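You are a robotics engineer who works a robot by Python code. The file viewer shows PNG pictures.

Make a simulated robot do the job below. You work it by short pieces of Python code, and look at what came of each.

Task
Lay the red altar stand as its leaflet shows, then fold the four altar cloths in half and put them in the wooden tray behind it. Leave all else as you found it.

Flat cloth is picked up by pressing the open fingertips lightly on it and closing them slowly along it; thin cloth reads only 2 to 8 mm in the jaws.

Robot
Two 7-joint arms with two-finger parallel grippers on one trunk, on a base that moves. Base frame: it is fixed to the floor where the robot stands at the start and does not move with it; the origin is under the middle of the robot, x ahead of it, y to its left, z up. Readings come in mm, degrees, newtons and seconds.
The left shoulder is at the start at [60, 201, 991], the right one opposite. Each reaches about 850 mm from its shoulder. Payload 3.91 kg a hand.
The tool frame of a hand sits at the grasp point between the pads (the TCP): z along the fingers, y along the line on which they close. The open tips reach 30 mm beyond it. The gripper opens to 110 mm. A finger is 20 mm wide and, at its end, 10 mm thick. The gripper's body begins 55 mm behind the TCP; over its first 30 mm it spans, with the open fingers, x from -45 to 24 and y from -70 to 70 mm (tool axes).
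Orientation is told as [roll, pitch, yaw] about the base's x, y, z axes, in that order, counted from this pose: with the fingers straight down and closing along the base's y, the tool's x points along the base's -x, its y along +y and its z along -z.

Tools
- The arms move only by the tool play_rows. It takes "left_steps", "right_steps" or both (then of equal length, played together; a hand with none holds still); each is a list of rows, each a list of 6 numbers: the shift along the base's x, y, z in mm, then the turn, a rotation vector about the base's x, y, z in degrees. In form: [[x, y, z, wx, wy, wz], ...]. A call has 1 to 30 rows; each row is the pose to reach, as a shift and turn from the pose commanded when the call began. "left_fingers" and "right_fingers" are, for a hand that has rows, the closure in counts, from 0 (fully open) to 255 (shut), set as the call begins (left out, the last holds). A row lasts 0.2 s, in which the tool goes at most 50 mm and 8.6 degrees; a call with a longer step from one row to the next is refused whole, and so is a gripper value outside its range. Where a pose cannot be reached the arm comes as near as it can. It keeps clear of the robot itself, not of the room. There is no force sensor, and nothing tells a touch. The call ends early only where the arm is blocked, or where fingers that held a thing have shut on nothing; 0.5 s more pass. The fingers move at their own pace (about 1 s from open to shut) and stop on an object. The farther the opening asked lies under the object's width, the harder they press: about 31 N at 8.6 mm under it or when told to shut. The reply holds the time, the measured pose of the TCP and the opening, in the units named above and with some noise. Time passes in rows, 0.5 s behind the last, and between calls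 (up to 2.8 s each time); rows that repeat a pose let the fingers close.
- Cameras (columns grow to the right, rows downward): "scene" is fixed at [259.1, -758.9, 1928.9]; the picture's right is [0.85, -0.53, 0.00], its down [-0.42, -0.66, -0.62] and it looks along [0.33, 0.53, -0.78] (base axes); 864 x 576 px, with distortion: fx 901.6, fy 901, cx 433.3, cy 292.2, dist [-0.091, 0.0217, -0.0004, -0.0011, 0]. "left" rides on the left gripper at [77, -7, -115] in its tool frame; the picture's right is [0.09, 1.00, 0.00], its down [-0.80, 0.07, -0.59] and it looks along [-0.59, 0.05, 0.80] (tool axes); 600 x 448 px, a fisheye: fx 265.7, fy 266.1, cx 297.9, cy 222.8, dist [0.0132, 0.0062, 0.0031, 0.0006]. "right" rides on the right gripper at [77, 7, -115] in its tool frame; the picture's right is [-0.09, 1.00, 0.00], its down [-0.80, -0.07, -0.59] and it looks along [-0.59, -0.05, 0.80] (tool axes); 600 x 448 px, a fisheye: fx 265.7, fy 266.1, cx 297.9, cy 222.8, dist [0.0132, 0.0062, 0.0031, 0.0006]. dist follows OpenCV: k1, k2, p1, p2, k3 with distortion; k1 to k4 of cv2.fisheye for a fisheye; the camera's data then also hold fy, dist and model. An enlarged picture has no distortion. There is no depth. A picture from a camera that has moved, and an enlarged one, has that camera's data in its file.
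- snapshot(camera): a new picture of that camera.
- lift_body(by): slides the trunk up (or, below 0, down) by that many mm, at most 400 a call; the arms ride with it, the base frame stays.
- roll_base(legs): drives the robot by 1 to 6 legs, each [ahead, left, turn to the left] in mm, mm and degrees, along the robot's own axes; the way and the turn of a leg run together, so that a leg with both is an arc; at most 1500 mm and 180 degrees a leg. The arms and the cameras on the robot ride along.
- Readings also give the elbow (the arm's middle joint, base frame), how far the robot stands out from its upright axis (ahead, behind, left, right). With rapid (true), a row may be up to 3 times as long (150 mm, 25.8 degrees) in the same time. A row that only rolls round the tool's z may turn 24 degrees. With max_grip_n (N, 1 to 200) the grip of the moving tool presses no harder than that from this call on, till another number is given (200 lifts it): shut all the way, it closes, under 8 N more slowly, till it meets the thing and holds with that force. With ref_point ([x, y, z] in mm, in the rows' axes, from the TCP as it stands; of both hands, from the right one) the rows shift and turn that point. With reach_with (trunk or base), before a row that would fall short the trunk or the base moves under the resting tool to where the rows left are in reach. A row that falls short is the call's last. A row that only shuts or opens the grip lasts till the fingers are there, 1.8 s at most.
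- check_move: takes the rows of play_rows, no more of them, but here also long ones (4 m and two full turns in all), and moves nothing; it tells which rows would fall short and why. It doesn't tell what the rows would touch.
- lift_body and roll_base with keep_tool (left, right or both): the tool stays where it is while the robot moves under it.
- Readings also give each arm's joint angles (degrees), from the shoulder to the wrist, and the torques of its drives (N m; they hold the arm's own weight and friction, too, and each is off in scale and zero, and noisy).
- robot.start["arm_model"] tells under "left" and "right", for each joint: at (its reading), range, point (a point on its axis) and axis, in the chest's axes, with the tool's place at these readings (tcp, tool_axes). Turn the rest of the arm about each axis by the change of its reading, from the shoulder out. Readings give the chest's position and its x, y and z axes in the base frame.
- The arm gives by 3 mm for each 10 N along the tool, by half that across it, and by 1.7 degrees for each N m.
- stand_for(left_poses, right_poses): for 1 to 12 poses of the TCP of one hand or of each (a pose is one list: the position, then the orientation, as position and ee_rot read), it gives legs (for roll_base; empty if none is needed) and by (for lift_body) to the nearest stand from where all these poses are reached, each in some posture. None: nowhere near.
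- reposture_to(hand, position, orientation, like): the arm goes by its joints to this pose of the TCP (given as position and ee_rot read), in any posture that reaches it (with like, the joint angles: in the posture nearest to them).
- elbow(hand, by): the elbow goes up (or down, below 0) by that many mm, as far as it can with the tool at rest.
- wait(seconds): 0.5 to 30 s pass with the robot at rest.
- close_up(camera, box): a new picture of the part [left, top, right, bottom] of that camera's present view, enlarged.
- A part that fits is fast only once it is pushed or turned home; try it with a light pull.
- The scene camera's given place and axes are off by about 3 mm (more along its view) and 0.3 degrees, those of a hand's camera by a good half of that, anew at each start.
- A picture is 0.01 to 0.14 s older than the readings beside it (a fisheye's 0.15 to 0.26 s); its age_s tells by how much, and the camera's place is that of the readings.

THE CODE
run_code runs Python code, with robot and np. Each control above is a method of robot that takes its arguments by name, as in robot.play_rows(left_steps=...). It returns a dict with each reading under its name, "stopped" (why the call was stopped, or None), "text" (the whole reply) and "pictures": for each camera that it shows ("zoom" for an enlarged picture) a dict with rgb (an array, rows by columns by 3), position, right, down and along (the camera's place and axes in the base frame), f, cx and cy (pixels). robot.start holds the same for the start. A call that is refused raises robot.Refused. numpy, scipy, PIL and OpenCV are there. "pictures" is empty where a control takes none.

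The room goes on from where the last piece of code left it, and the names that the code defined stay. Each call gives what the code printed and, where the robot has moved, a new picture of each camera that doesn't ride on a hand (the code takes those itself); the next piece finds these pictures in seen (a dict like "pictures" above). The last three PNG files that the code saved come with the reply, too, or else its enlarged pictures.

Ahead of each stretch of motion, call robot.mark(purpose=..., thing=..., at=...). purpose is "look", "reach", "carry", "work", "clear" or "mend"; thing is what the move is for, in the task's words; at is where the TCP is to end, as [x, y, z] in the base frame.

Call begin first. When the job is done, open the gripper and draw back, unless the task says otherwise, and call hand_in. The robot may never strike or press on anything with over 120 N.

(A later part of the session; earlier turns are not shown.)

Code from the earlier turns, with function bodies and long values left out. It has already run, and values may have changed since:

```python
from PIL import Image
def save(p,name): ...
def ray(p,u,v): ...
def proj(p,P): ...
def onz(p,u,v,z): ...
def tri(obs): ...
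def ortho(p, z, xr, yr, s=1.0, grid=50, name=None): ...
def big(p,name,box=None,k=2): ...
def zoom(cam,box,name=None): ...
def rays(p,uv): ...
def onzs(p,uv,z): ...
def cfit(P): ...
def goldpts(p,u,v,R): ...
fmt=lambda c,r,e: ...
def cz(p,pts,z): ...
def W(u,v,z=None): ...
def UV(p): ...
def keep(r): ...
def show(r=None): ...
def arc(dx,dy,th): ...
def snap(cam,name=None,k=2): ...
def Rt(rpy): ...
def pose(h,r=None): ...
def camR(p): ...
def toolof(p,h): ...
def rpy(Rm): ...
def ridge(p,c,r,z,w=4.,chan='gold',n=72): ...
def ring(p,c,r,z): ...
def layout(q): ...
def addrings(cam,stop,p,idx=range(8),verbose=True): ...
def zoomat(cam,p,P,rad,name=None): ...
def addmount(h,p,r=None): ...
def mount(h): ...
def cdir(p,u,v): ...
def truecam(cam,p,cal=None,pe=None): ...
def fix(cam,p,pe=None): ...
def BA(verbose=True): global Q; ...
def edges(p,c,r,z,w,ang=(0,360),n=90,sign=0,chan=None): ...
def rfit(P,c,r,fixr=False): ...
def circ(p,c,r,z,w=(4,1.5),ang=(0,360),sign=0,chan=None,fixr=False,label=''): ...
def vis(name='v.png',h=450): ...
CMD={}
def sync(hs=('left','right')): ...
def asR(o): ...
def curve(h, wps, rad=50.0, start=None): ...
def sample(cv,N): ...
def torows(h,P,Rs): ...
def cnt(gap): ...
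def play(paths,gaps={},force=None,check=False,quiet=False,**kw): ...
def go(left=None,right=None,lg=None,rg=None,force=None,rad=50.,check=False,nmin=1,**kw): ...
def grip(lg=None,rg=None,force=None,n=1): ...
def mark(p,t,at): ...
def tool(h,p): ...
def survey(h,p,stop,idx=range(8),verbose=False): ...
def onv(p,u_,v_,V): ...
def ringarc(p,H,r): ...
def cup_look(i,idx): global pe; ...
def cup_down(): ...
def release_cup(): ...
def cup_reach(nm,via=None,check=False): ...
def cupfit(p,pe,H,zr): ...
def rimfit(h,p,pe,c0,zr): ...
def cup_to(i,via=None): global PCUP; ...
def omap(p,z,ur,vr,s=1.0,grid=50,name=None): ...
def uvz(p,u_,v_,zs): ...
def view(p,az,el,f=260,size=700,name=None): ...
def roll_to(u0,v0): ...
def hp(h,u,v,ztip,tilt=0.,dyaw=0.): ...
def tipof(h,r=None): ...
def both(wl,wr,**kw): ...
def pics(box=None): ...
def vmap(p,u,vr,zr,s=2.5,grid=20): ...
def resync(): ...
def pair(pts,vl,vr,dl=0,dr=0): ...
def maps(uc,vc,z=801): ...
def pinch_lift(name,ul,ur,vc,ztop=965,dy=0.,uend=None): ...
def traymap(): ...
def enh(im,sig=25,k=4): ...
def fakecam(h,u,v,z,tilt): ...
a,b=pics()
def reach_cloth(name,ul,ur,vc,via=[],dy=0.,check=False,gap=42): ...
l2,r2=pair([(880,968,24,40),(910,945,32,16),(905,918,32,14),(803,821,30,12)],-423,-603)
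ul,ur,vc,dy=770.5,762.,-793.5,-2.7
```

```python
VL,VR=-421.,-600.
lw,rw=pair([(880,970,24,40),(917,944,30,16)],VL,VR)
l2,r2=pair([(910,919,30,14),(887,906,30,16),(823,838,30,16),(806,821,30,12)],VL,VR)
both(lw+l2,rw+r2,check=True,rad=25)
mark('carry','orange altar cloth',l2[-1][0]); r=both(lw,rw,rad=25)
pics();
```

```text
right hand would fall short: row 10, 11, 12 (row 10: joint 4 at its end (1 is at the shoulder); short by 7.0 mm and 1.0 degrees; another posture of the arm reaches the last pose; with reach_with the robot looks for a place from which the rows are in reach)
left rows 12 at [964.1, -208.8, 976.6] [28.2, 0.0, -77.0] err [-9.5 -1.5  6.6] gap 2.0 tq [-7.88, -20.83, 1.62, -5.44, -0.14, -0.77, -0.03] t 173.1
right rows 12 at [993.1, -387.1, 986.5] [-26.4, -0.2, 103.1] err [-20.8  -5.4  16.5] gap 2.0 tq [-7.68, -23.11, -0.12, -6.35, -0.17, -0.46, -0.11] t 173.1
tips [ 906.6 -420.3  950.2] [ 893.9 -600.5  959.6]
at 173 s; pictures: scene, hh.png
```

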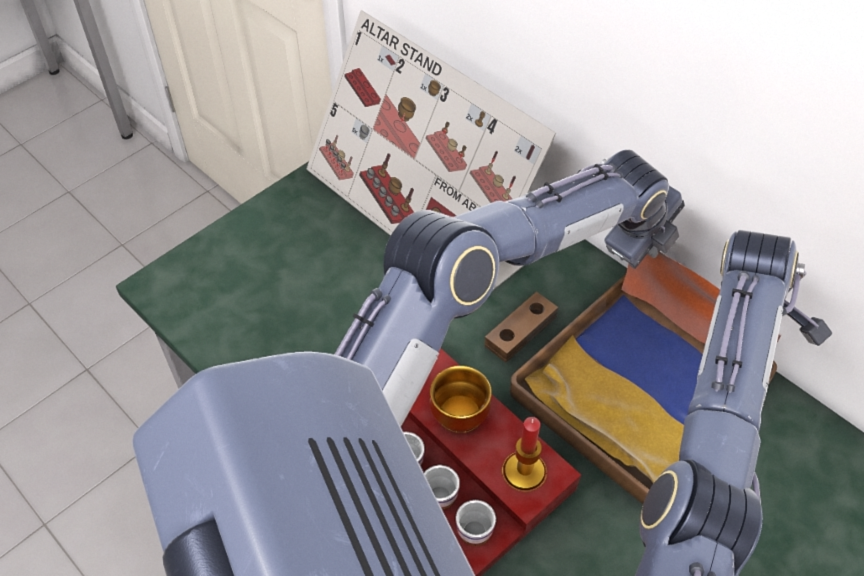

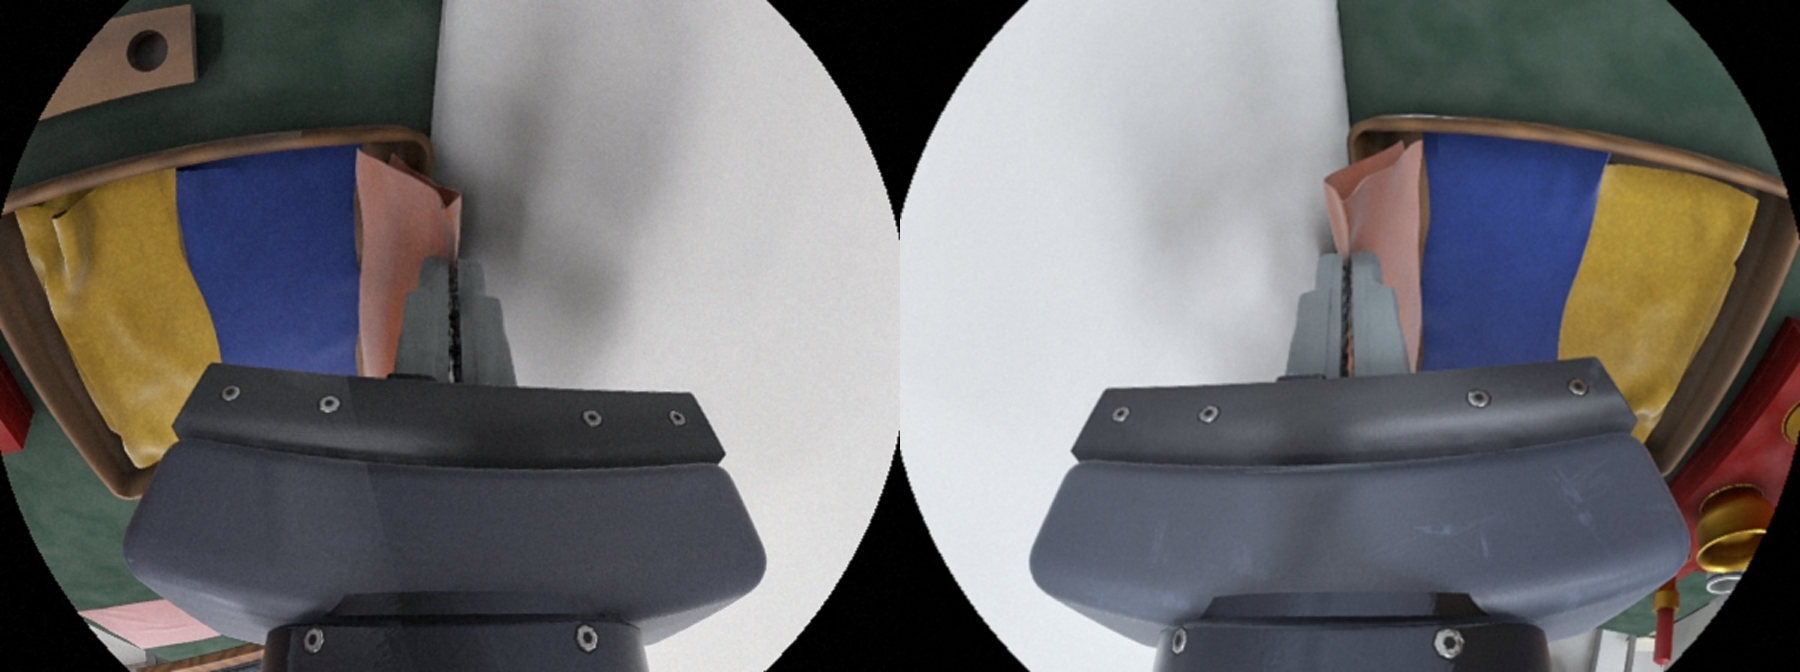

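```python
print(r['text']); 
old={h:CMD[h] for h in CMD}; resync(); print([(UV(CMD[h][0]),CMD[h][0][2].round(1)) for h in CMD])
print(robot.check_move(right_steps=[[0,0,0,0,0,0]],left_steps=[[0,0,0,0,0,0]])['text'])
l2,r2=pair([(905,922,36,14),(884,906,34,16),(823,838,30,16),(806,821,30,12)],VL,VR)
both(l2,r2,check=True,rad=20)
```

```text
time_s: 173.1
left_position: [964.1, -208.8, 976.6]
left_ee_rot: [28.2, 0.0, -77.0]
left_finger_gap: 2.0
left_joint angles: [1.8, 61.2, 1.8, 44.8, -25.9, 46.6, -83.1]
left_joint torques: [-7.88, -20.83, 1.62, -5.44, -0.14, -0.77, -0.03]
left_elbow: [568.0, -274.0, 1241.0]
right_position: [993.1, -387.1, 986.5]
right_ee_rot: [-26.4, -0.2, 103.1]
right_finger_gap: 2.0
right_joint angles: [-24.7, 90.2, 2.4, 2.0, -31.5, 71.8, -64.8]
right_joint torques: [-7.68, -23.11, -0.12, -6.35, -0.17, -0.46, -0.11]
right_elbow: [653.0, -597.0, 1139.0]
right hand out of reach, approached as far as the arm can: row 11 (row 11: joint 4 at its end (1 is at the shoulder); short by 17.0 mm and 2.0 degrees)
left joints allow a turn about the tool's z of: [100.0, -280.0]
right joints allow a turn about the tool's z of: [230.0, -100.0]
trunk travel left (down, up): [-535.0, 55.0]
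robot x, y, heading: [280.7, -612.4, 12.7]
stands out: [780.0, 290.0, 340.0, 290.0]
chest position: [283.6, -610.8, 1090.8]
chest axes: [[0.9747, 0.2236, -0.0033], [-0.2236, 0.9747, -0.0008], [0.003, 0.0015, 1.0]]
[(array([ 893.4, -420.8]), np.float64(977.1)), (array([ 881.8, -599.2]), np.float64(987.2))]
every row is in reach
every row is in reach
at 174 s; pictures: scene
```

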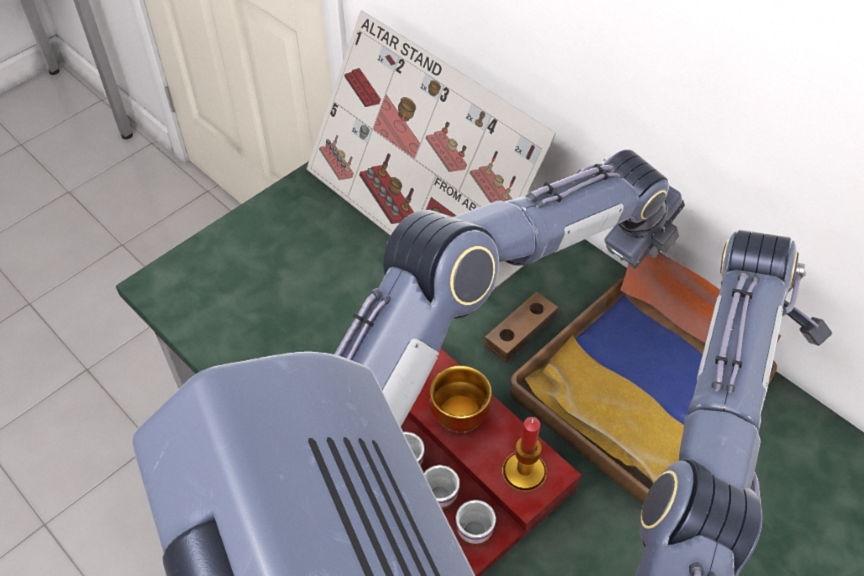

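```python
r=both(l2,r2,rad=20)
pics(); zoom('scene',[500,240,800,440],'a.png');
```

```text
left rows 14 at [863.2, -232.2, 846.8] [30.4, -0.2, -77.0] err [-2.2  0.1 -0.2] gap 2.0 tq [-6.35, -17.99, 1.34, -4.24, -0.06, -0.61, -0.09] t 177.4
right rows 14 at [903.1, -410.0, 846.3] [-30.0, 0.2, 103.0] err [-2.6 -3.3 -0.7] gap 2.0 tq [-6.29, -20.38, 0.41, -5.46, -0.19, -0.19, -0.14] t 177.4
tips [ 804.  -420.5  820.9] [ 802.7 -602.7  820.3]
at 177 s; pictures: scene, hh.png, a.png
```

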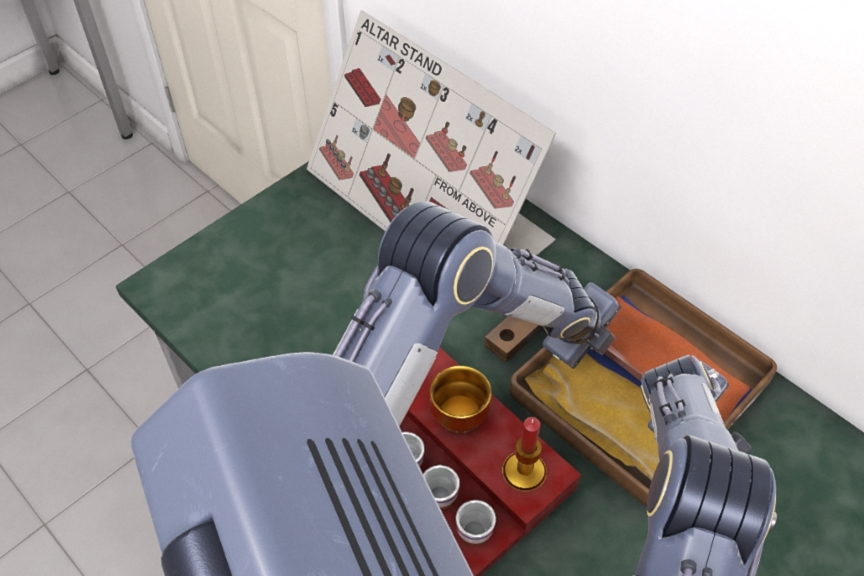

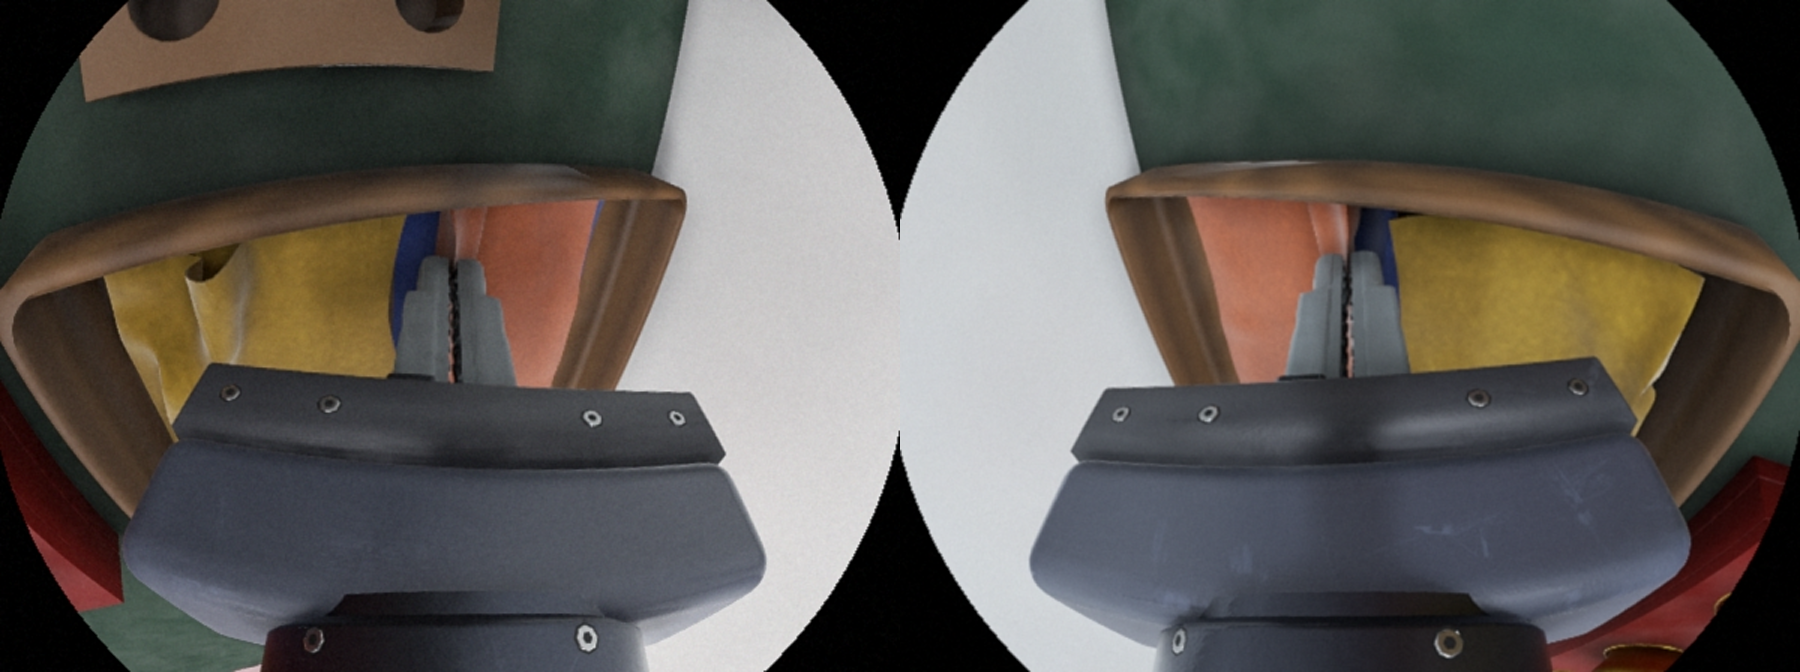

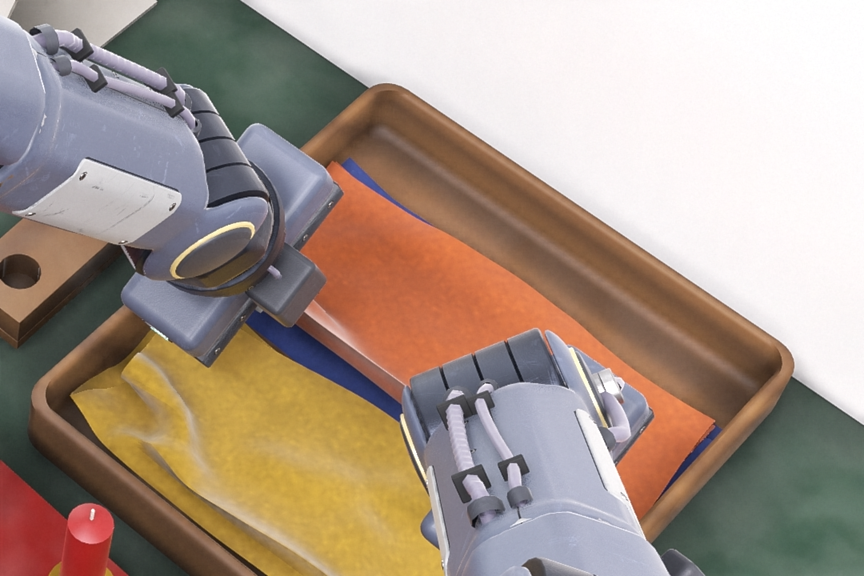

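```python
mark('clear','orange altar cloth',hp('left',778,VL,910,15)[0]); grip(lg=20,rg=20); resync()
lw,rw=pair([(792,843,30,12),(778,910,15,30)],VL,VR-1); r=both(lw,rw,rad=15)
traymap()
ul,ur,vc,dy=497.,486.,-1082.,-3.4
reach_cloth('',ul,ur,vc,via=[(720,-790,915)],dy=dy,check=True)
```

```text
left rows 1 at [863.4, -231.9, 846.8] [30.3, -0.3, -77.0] err [-2.   0.4 -0.2] gap 20.1 tq [-7.03, -17.53, 1.42, -3.99, -0.05, -0.73, -0.07] t 178.2
right rows 1 at [903.3, -410.2, 846.6] [-29.9, 0.3, 103.0] err [-2.4 -3.5 -0.4] gap 19.7 tq [-6.81, -19.53, 0.16, -5.25, -0.13, -0.29, -0.09] t 178.2
left rows 7 at [844.5, -236.9, 938.5] [14.9, 0.1, -76.9] err [-0.7  0.  -0.5] gap 20.1 tq [-6.1, -16.93, 2.64, -5.25, 0.01, -0.33, -0.13] t 180.6
right rows 7 at [884.4, -414.1, 938.6] [-15.1, 0.0, 103.1] err [-1.3 -1.8 -0.4] gap 20.1 tq [-6.87, -19.79, 1.63, -5.95, -0.1, -0.29, -0.13] t 180.6
tips [ 777.3 -420.7  909.5] [ 776.4 -602.4  909.6]
every row is in reach
at 181 s; pictures: scene, hh.png, a.png, b.png
```

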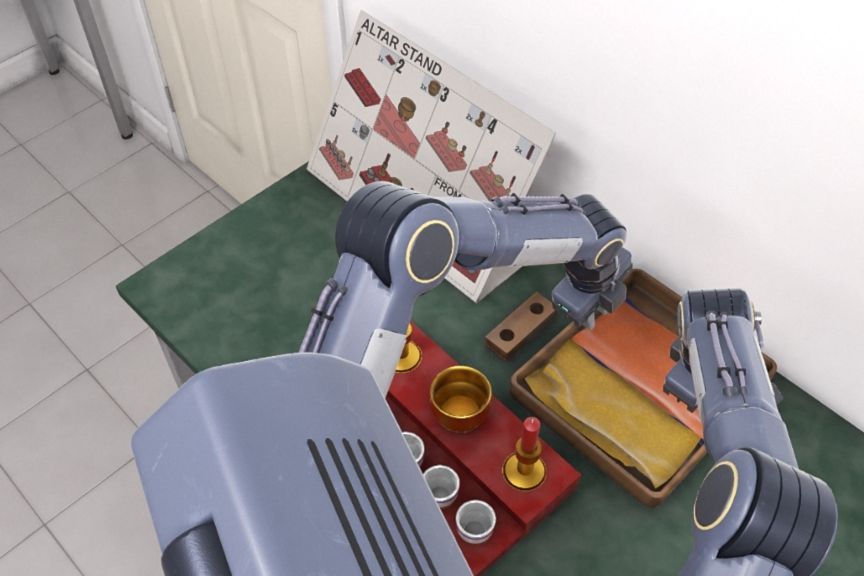

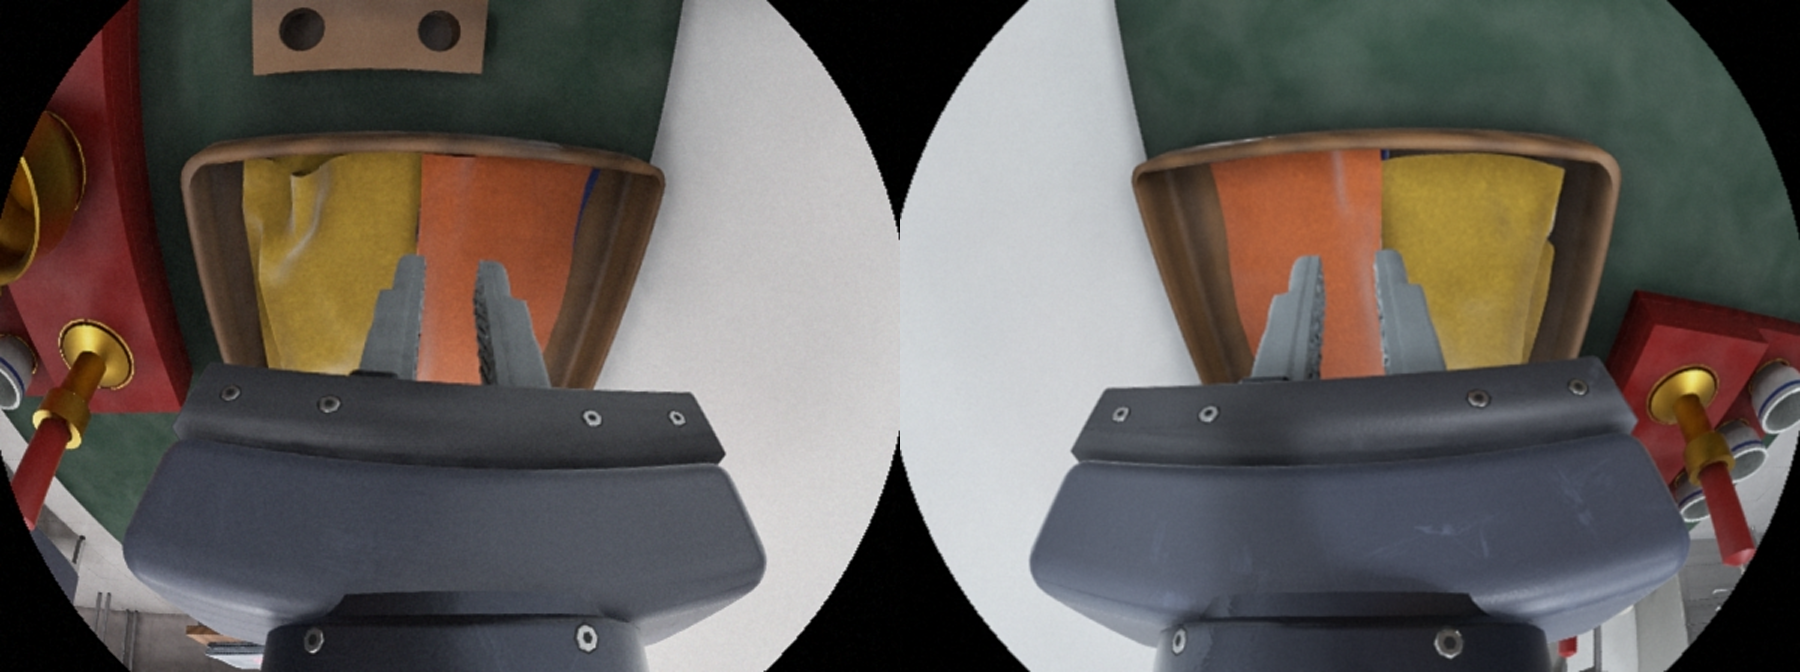

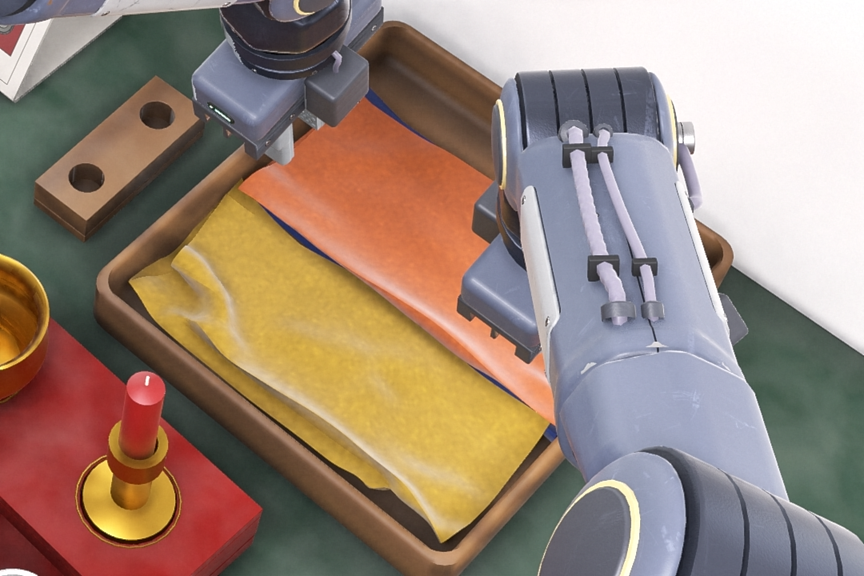

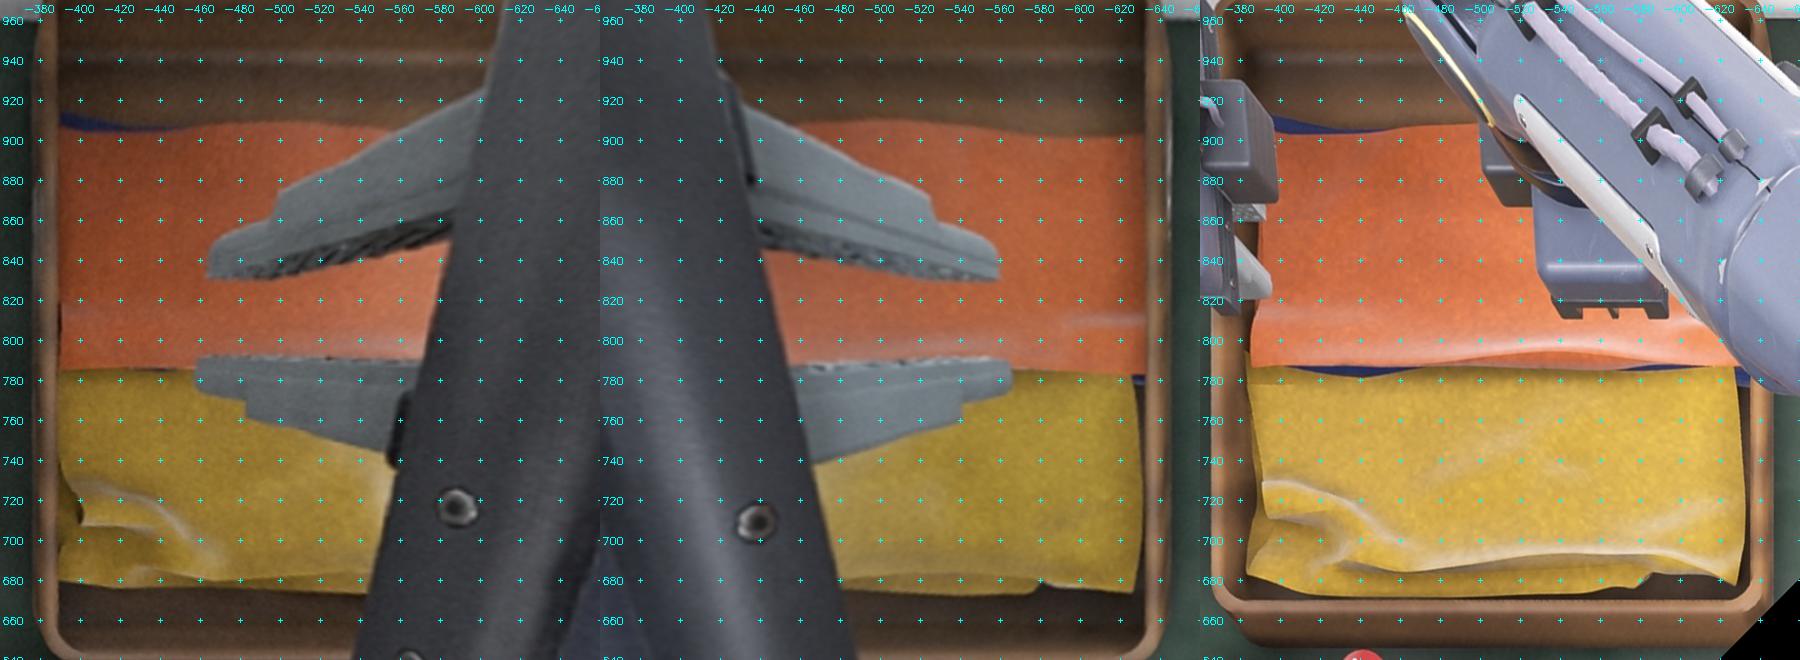

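```python
r=reach_cloth('red altar cloth',ul,ur,vc,via=[(720,-790,915)],dy=dy)
print([l for l in r['text'].split('\n') if 'reach' in l])
maps(491,vc,799.5)
```

```text
left rows 21 at [706.7, -856.5, 831.1] [-0.1, 0.2, -80.2] err [-0.7 -1.7  1.4] gap 41.5 tq [-3.32, -18.72, 0.92, -4.73, -0.21, -0.58, -0.1] t 185.5
right rows 21 at [736.8, -1036.3, 831.7] [-0.1, 0.1, 99.6] err [-0.4 -3.7  2. ] gap 41.8 tq [-3.27, -12.68, 0.65, -2.1, -0.01, 0.03, -0.09] t 185.5
tips [ 495.9 -993.4  801.1] [  484.8 -1175.5   801.7]
[]
at 185 s; pictures: scene, m.png
```

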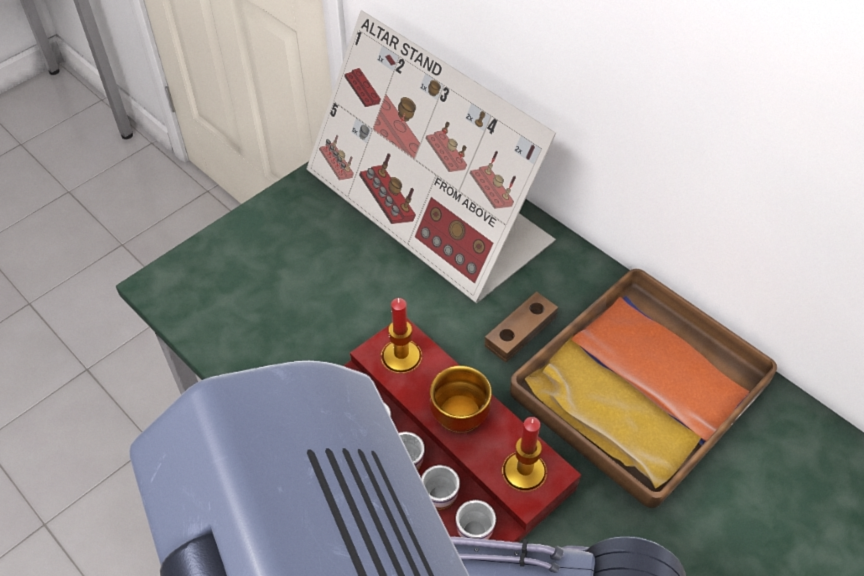

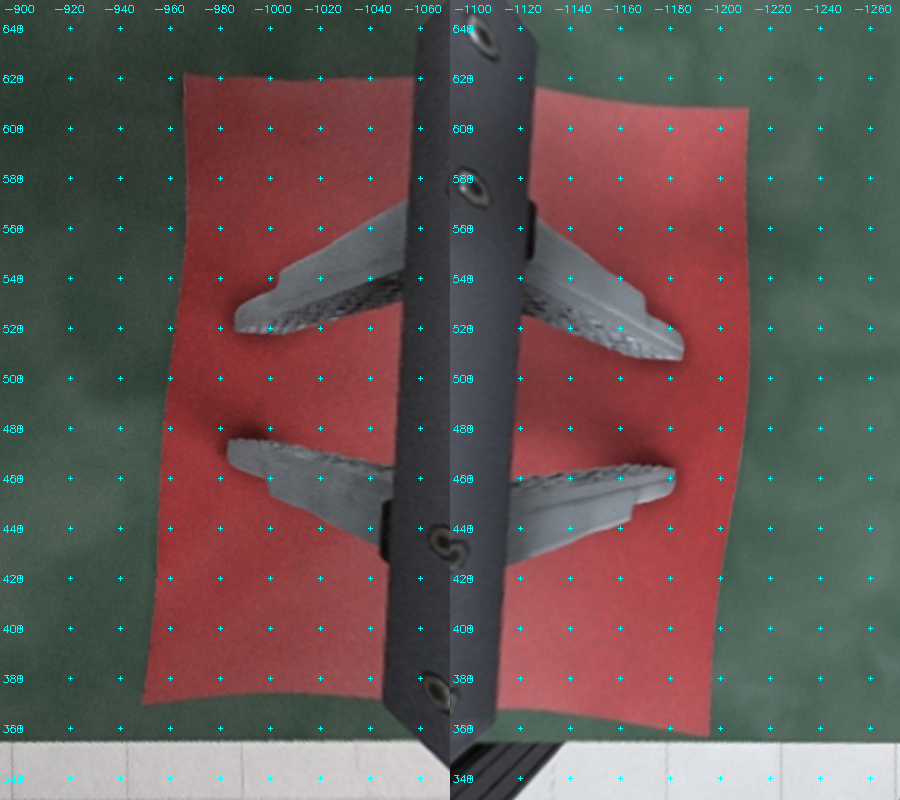

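```python
t_=robot.check_move(left_steps=[[0,0,80,0,0,0],[0,0,166,0,0,0]],right_steps=[[0,0,80,0,0,0],[0,0,166,0,0,0]])['text']; print(t_); assert 'every row' in t_
r=pinch_lift('red altar cloth',ul,ur,vc,dy=dy)
pics(); pics([215,90,385,260]);
```

```text
every row is in reach
left rows 1 at [707.0, -856.7, 831.1] [0.0, 0.0, -80.2] err [-0.4 -1.9  1.4] gap 2.0 tq [-3.8, -19.23, 1.3, -3.57, 0.06, 0.0, -0.06] t 189.2
right rows 1 at [736.9, -1036.4, 831.6] [0.0, 0.1, 99.5] err [-0.3 -3.8  1.9] gap 2.0 tq [-2.72, -13.02, 1.3, -2.34, 0.11, -0.28, -0.15] t 189.2
left rows 12 at [701.3, -857.2, 995.1] [-0.1, 0.0, -77.0] err [-1.  -0.2  0.1] gap 2.0 tq [-3.76, -20.5, 1.36, -5.79, 0.01, -0.02, -0.07] t 192.7
right rows 12 at [741.3, -1032.0, 993.5] [0.1, 0.1, 102.9] err [-1.  -1.6 -1.5] gap 2.0 tq [-3.44, -14.35, 1.97, -4.98, 0.03, -0.09, -0.11] t 192.7
[ 490.4 -993.   965.1] [  490.1 -1172.4   963.5]
at 193 s; pictures: scene, hh.png, zz.png
```

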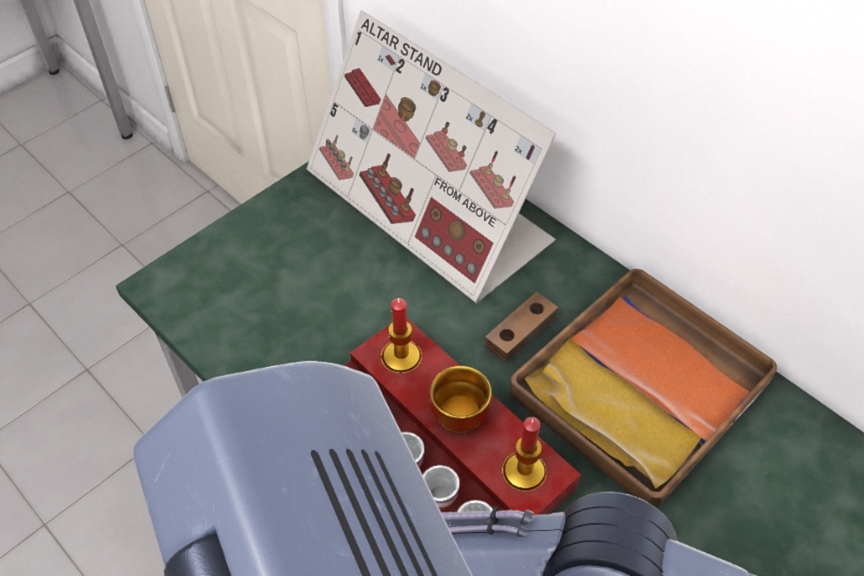

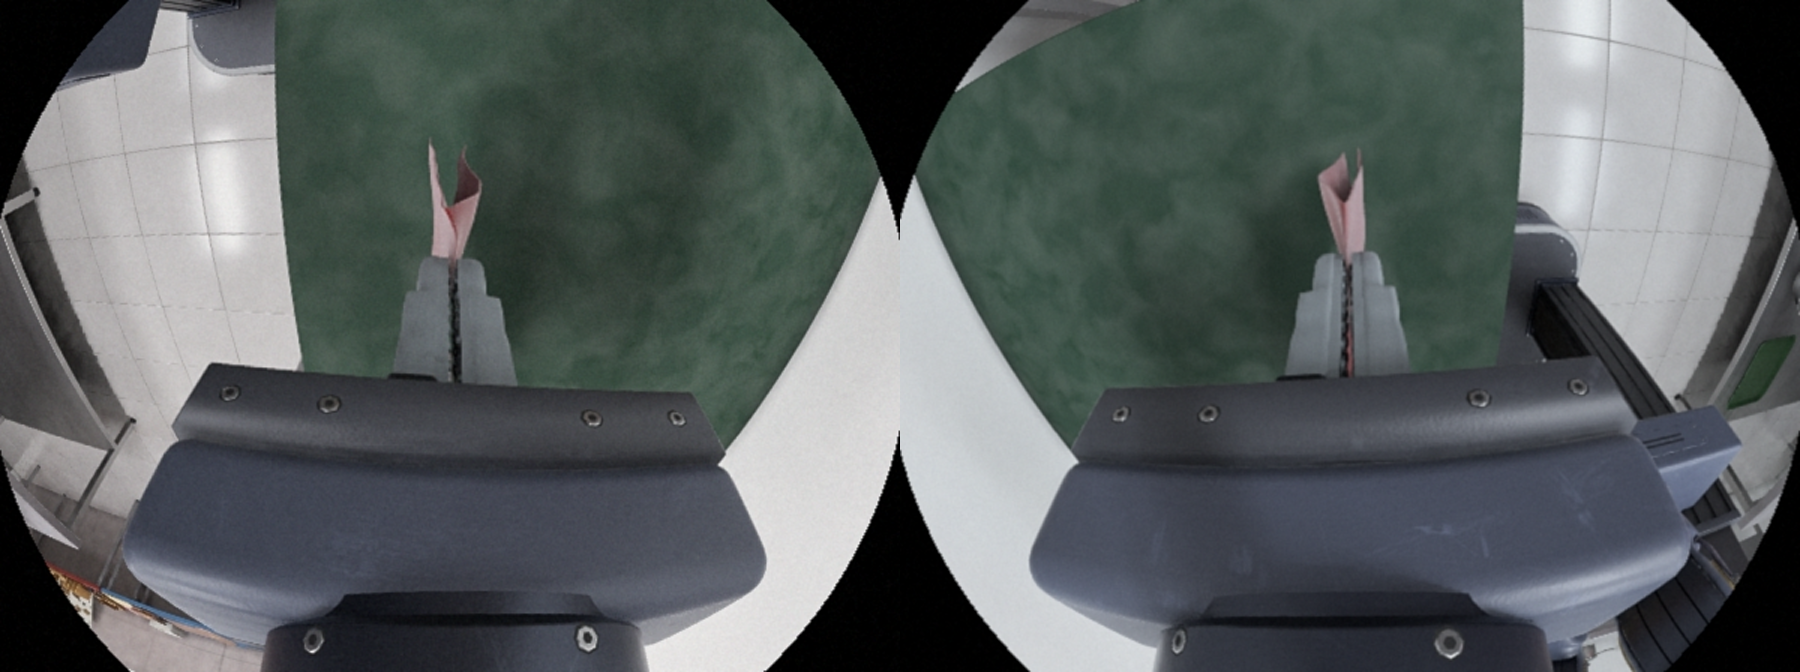

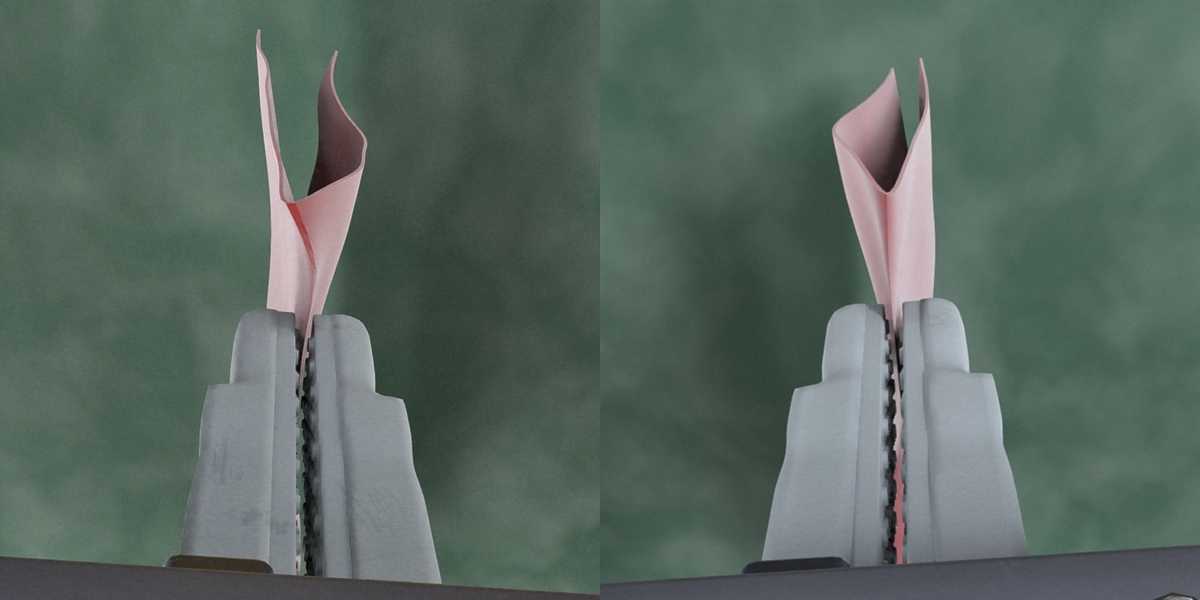

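```python
VL,VR=-421.5,-600.5
lw=[hp('left',730,-730,968,8),hp('left',822,VL,968,22)+(42,),hp('left',824,VL,948,22)+(14,)]
rw=[hp('right',730,-909,968,8),hp('right',822,VR,968,22)+(42,),hp('right',824,VR,948,22)+(14,)]
def ok(lw,rw,rad):
    cs={'left':curve('left',lw,rad),'right':curve('right',rw,rad)}; t_=robot.check_move(**{h+'_steps':torows(h,*sample(c,30)) for h,c in cs.items()})['text']; print(t_); return 'every row' in t_
l2,r2=pair([(817,926,22,14),(793,913,20,16),(714,842,13,16),(691,823,10,12)],VL,VR)
assert ok(lw+l2,rw+r2,60)
mark('carry','red altar cloth',l2[-1][0]); r=both(lw,rw,rad=60)
pics();
```

```text
every row is in reach
left rows 19 at [886.1, -228.2, 975.7] [21.8, 0.2, -76.8] err [-0.6 -0.3 -0.1] gap 2.0 tq [-7.03, -17.73, 2.11, -5.51, -0.2, -0.67, -0.04] t 198.4
right rows 19 at [926.4, -404.6, 975.1] [-22.0, 0.0, 102.9] err [-0.6 -2.3 -0.7] gap 2.0 tq [-6.61, -20.0, 2.06, -6.18, -0.08, -0.29, -0.15] t 198.4
tips [ 823.2 -421.5  947.8] [ 822.9 -602.6  947.3]
at 199 s; pictures: scene, hh.png
```

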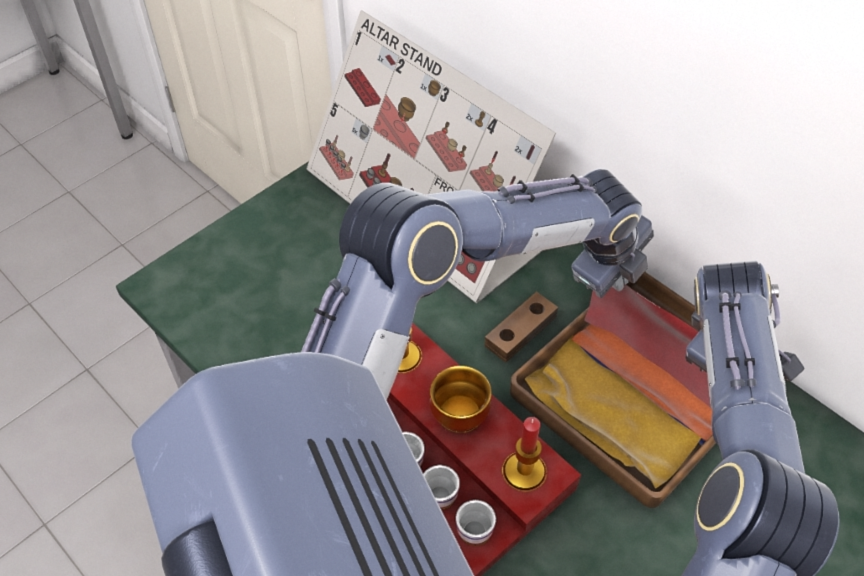

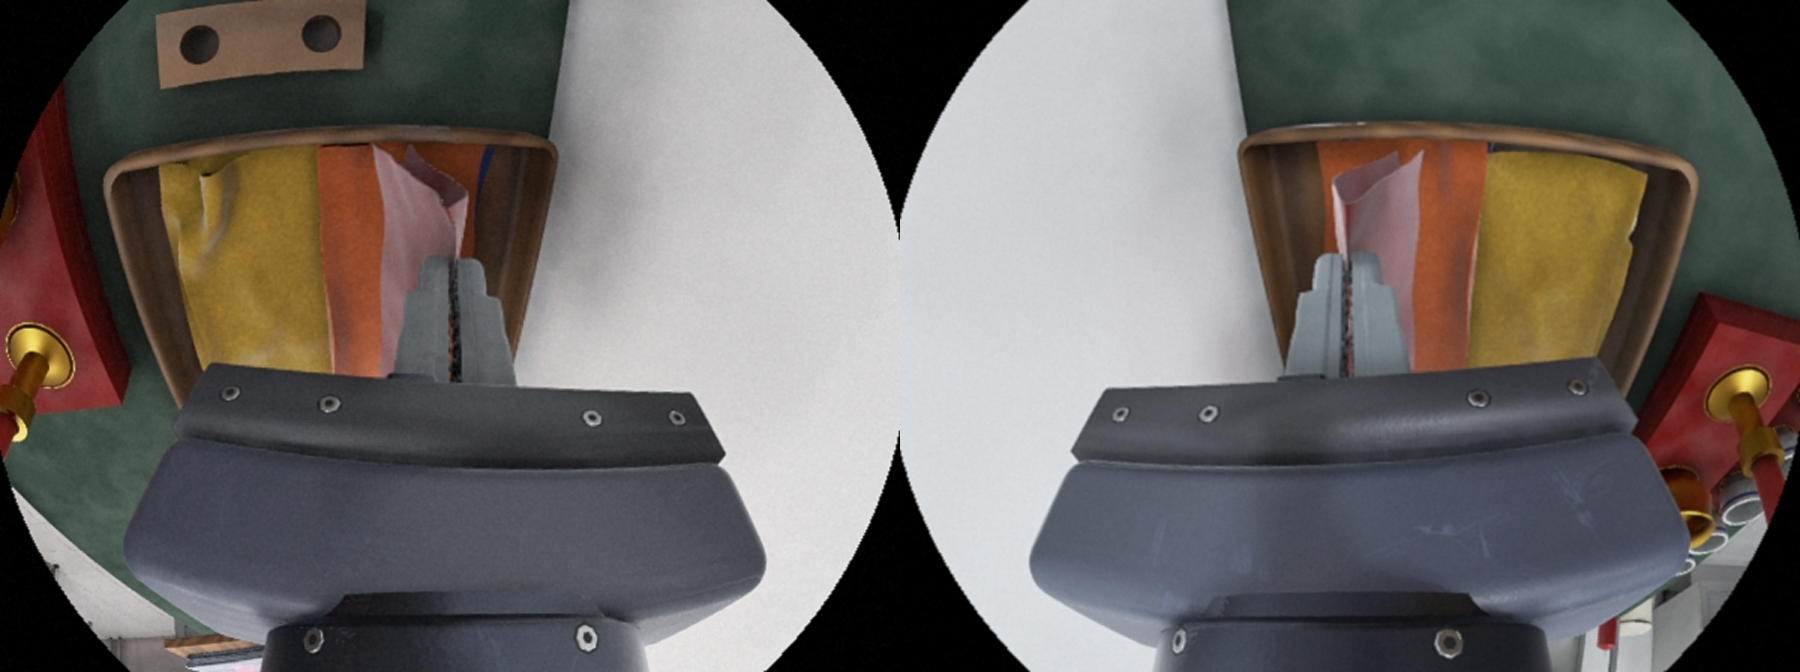

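```python
r=both(l2,r2,rad=20)
pics(); zoom('scene',[500,260,800,500],'a.png');
```

```text
left rows 13 at [762.0, -256.8, 852.1] [9.8, -0.1, -77.0] err [-1.  -0.4 -0.4] gap 2.0 tq [-5.56, -15.74, 1.83, -3.35, -0.07, -0.31, -0.09] t 201.9
right rows 13 at [802.1, -433.1, 852.0] [-9.9, 0.1, 102.8] err [-1.2 -2.3 -0.5] gap 2.0 tq [-5.71, -18.08, 2.35, -4.79, 0.02, -0.09, -0.14] t 201.9
tips [ 689.8 -421.7  822.5] [ 689.3 -602.5  822.4]
at 202 s; pictures: scene, hh.png, a.png
```

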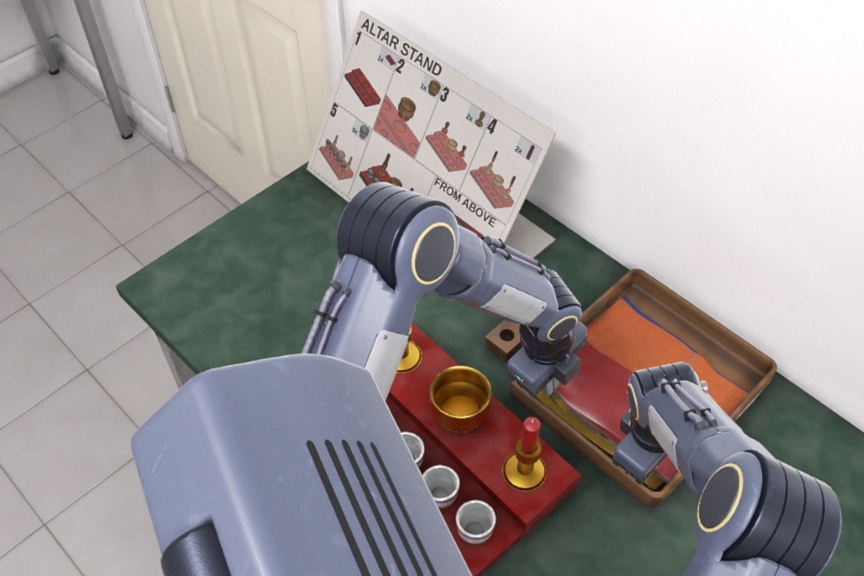

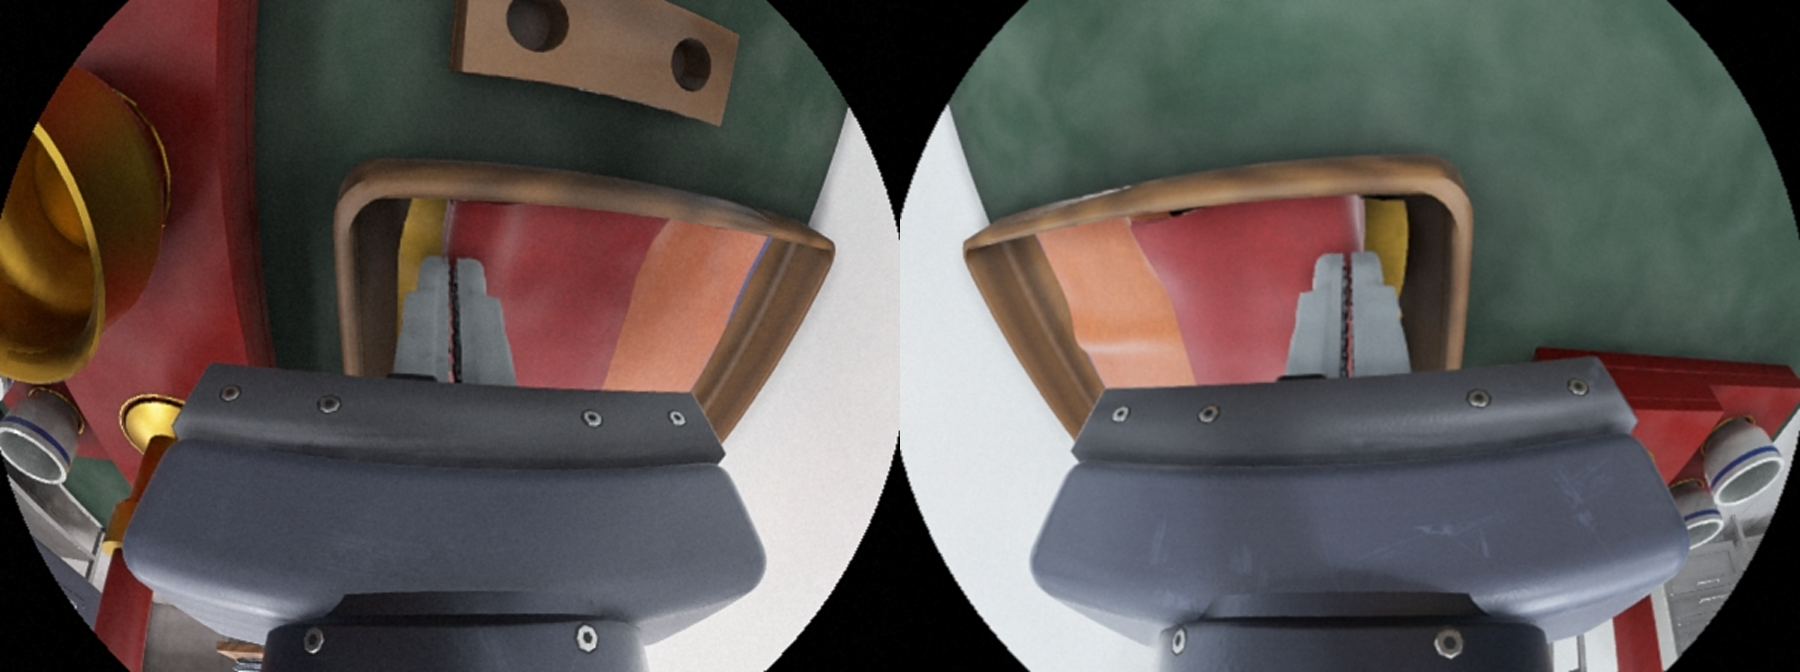

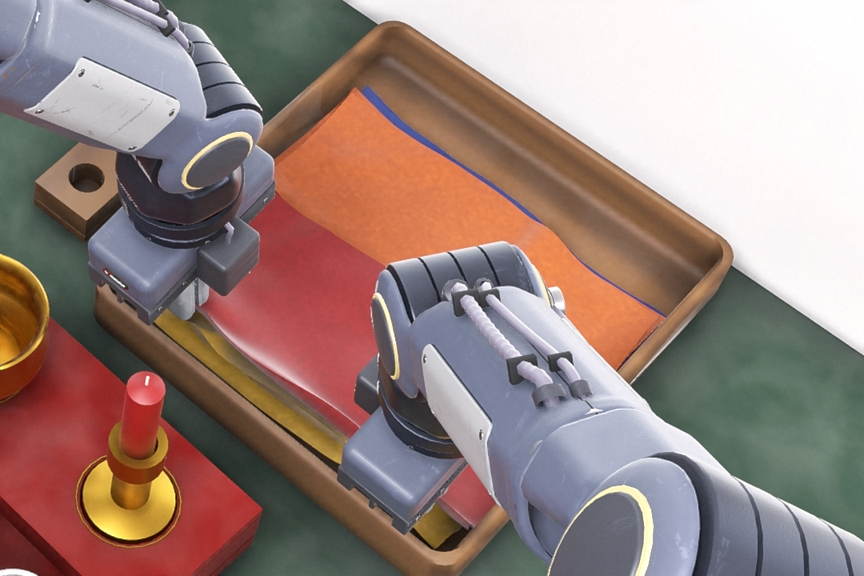

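```python
lw,rw=pair([(688,852,10,12),(725,930,0,30)],VL,VR)
mark('clear','red altar cloth',lw[-1][0]); grip(lg=20,rg=20); r=both(lw,rw,rad=15)
traymap(); pics([150,70,450,260]);
```

```text
left rows 1 at [762.2, -256.7, 852.1] [9.7, -0.1, -77.0] err [-0.8 -0.3 -0.4] gap 20.1 tq [-6.14, -15.85, 2.26, -3.54, -0.02, -0.28, -0.07] t 202.6
right rows 1 at [802.3, -433.1, 852.2] [-9.8, 0.1, 102.9] err [-1.  -2.3 -0.3] gap 20.1 tq [-6.34, -18.53, 2.11, -5.03, 0.01, -0.12, -0.1] t 202.6
left rows 7 at [800.2, -248.0, 960.7] [-0.1, -0.2, -77.0] err [-1.  -0.4  0.7] gap 20.1 tq [-6.5, -16.53, 2.66, -4.94, 0.03, -0.03, -0.13] t 204.5
right rows 7 at [840.4, -424.6, 959.4] [0.1, 0.2, 102.9] err [-1.1 -2.6 -0.6] gap 20.1 tq [-6.99, -20.34, 2.02, -5.42, 0.0, -0.1, -0.05] t 204.5
tips [ 723.9 -421.8  930.7] [ 723.3 -602.9  929.4]
at 204 s; pictures: scene, a.png, b.png, zz.png
```

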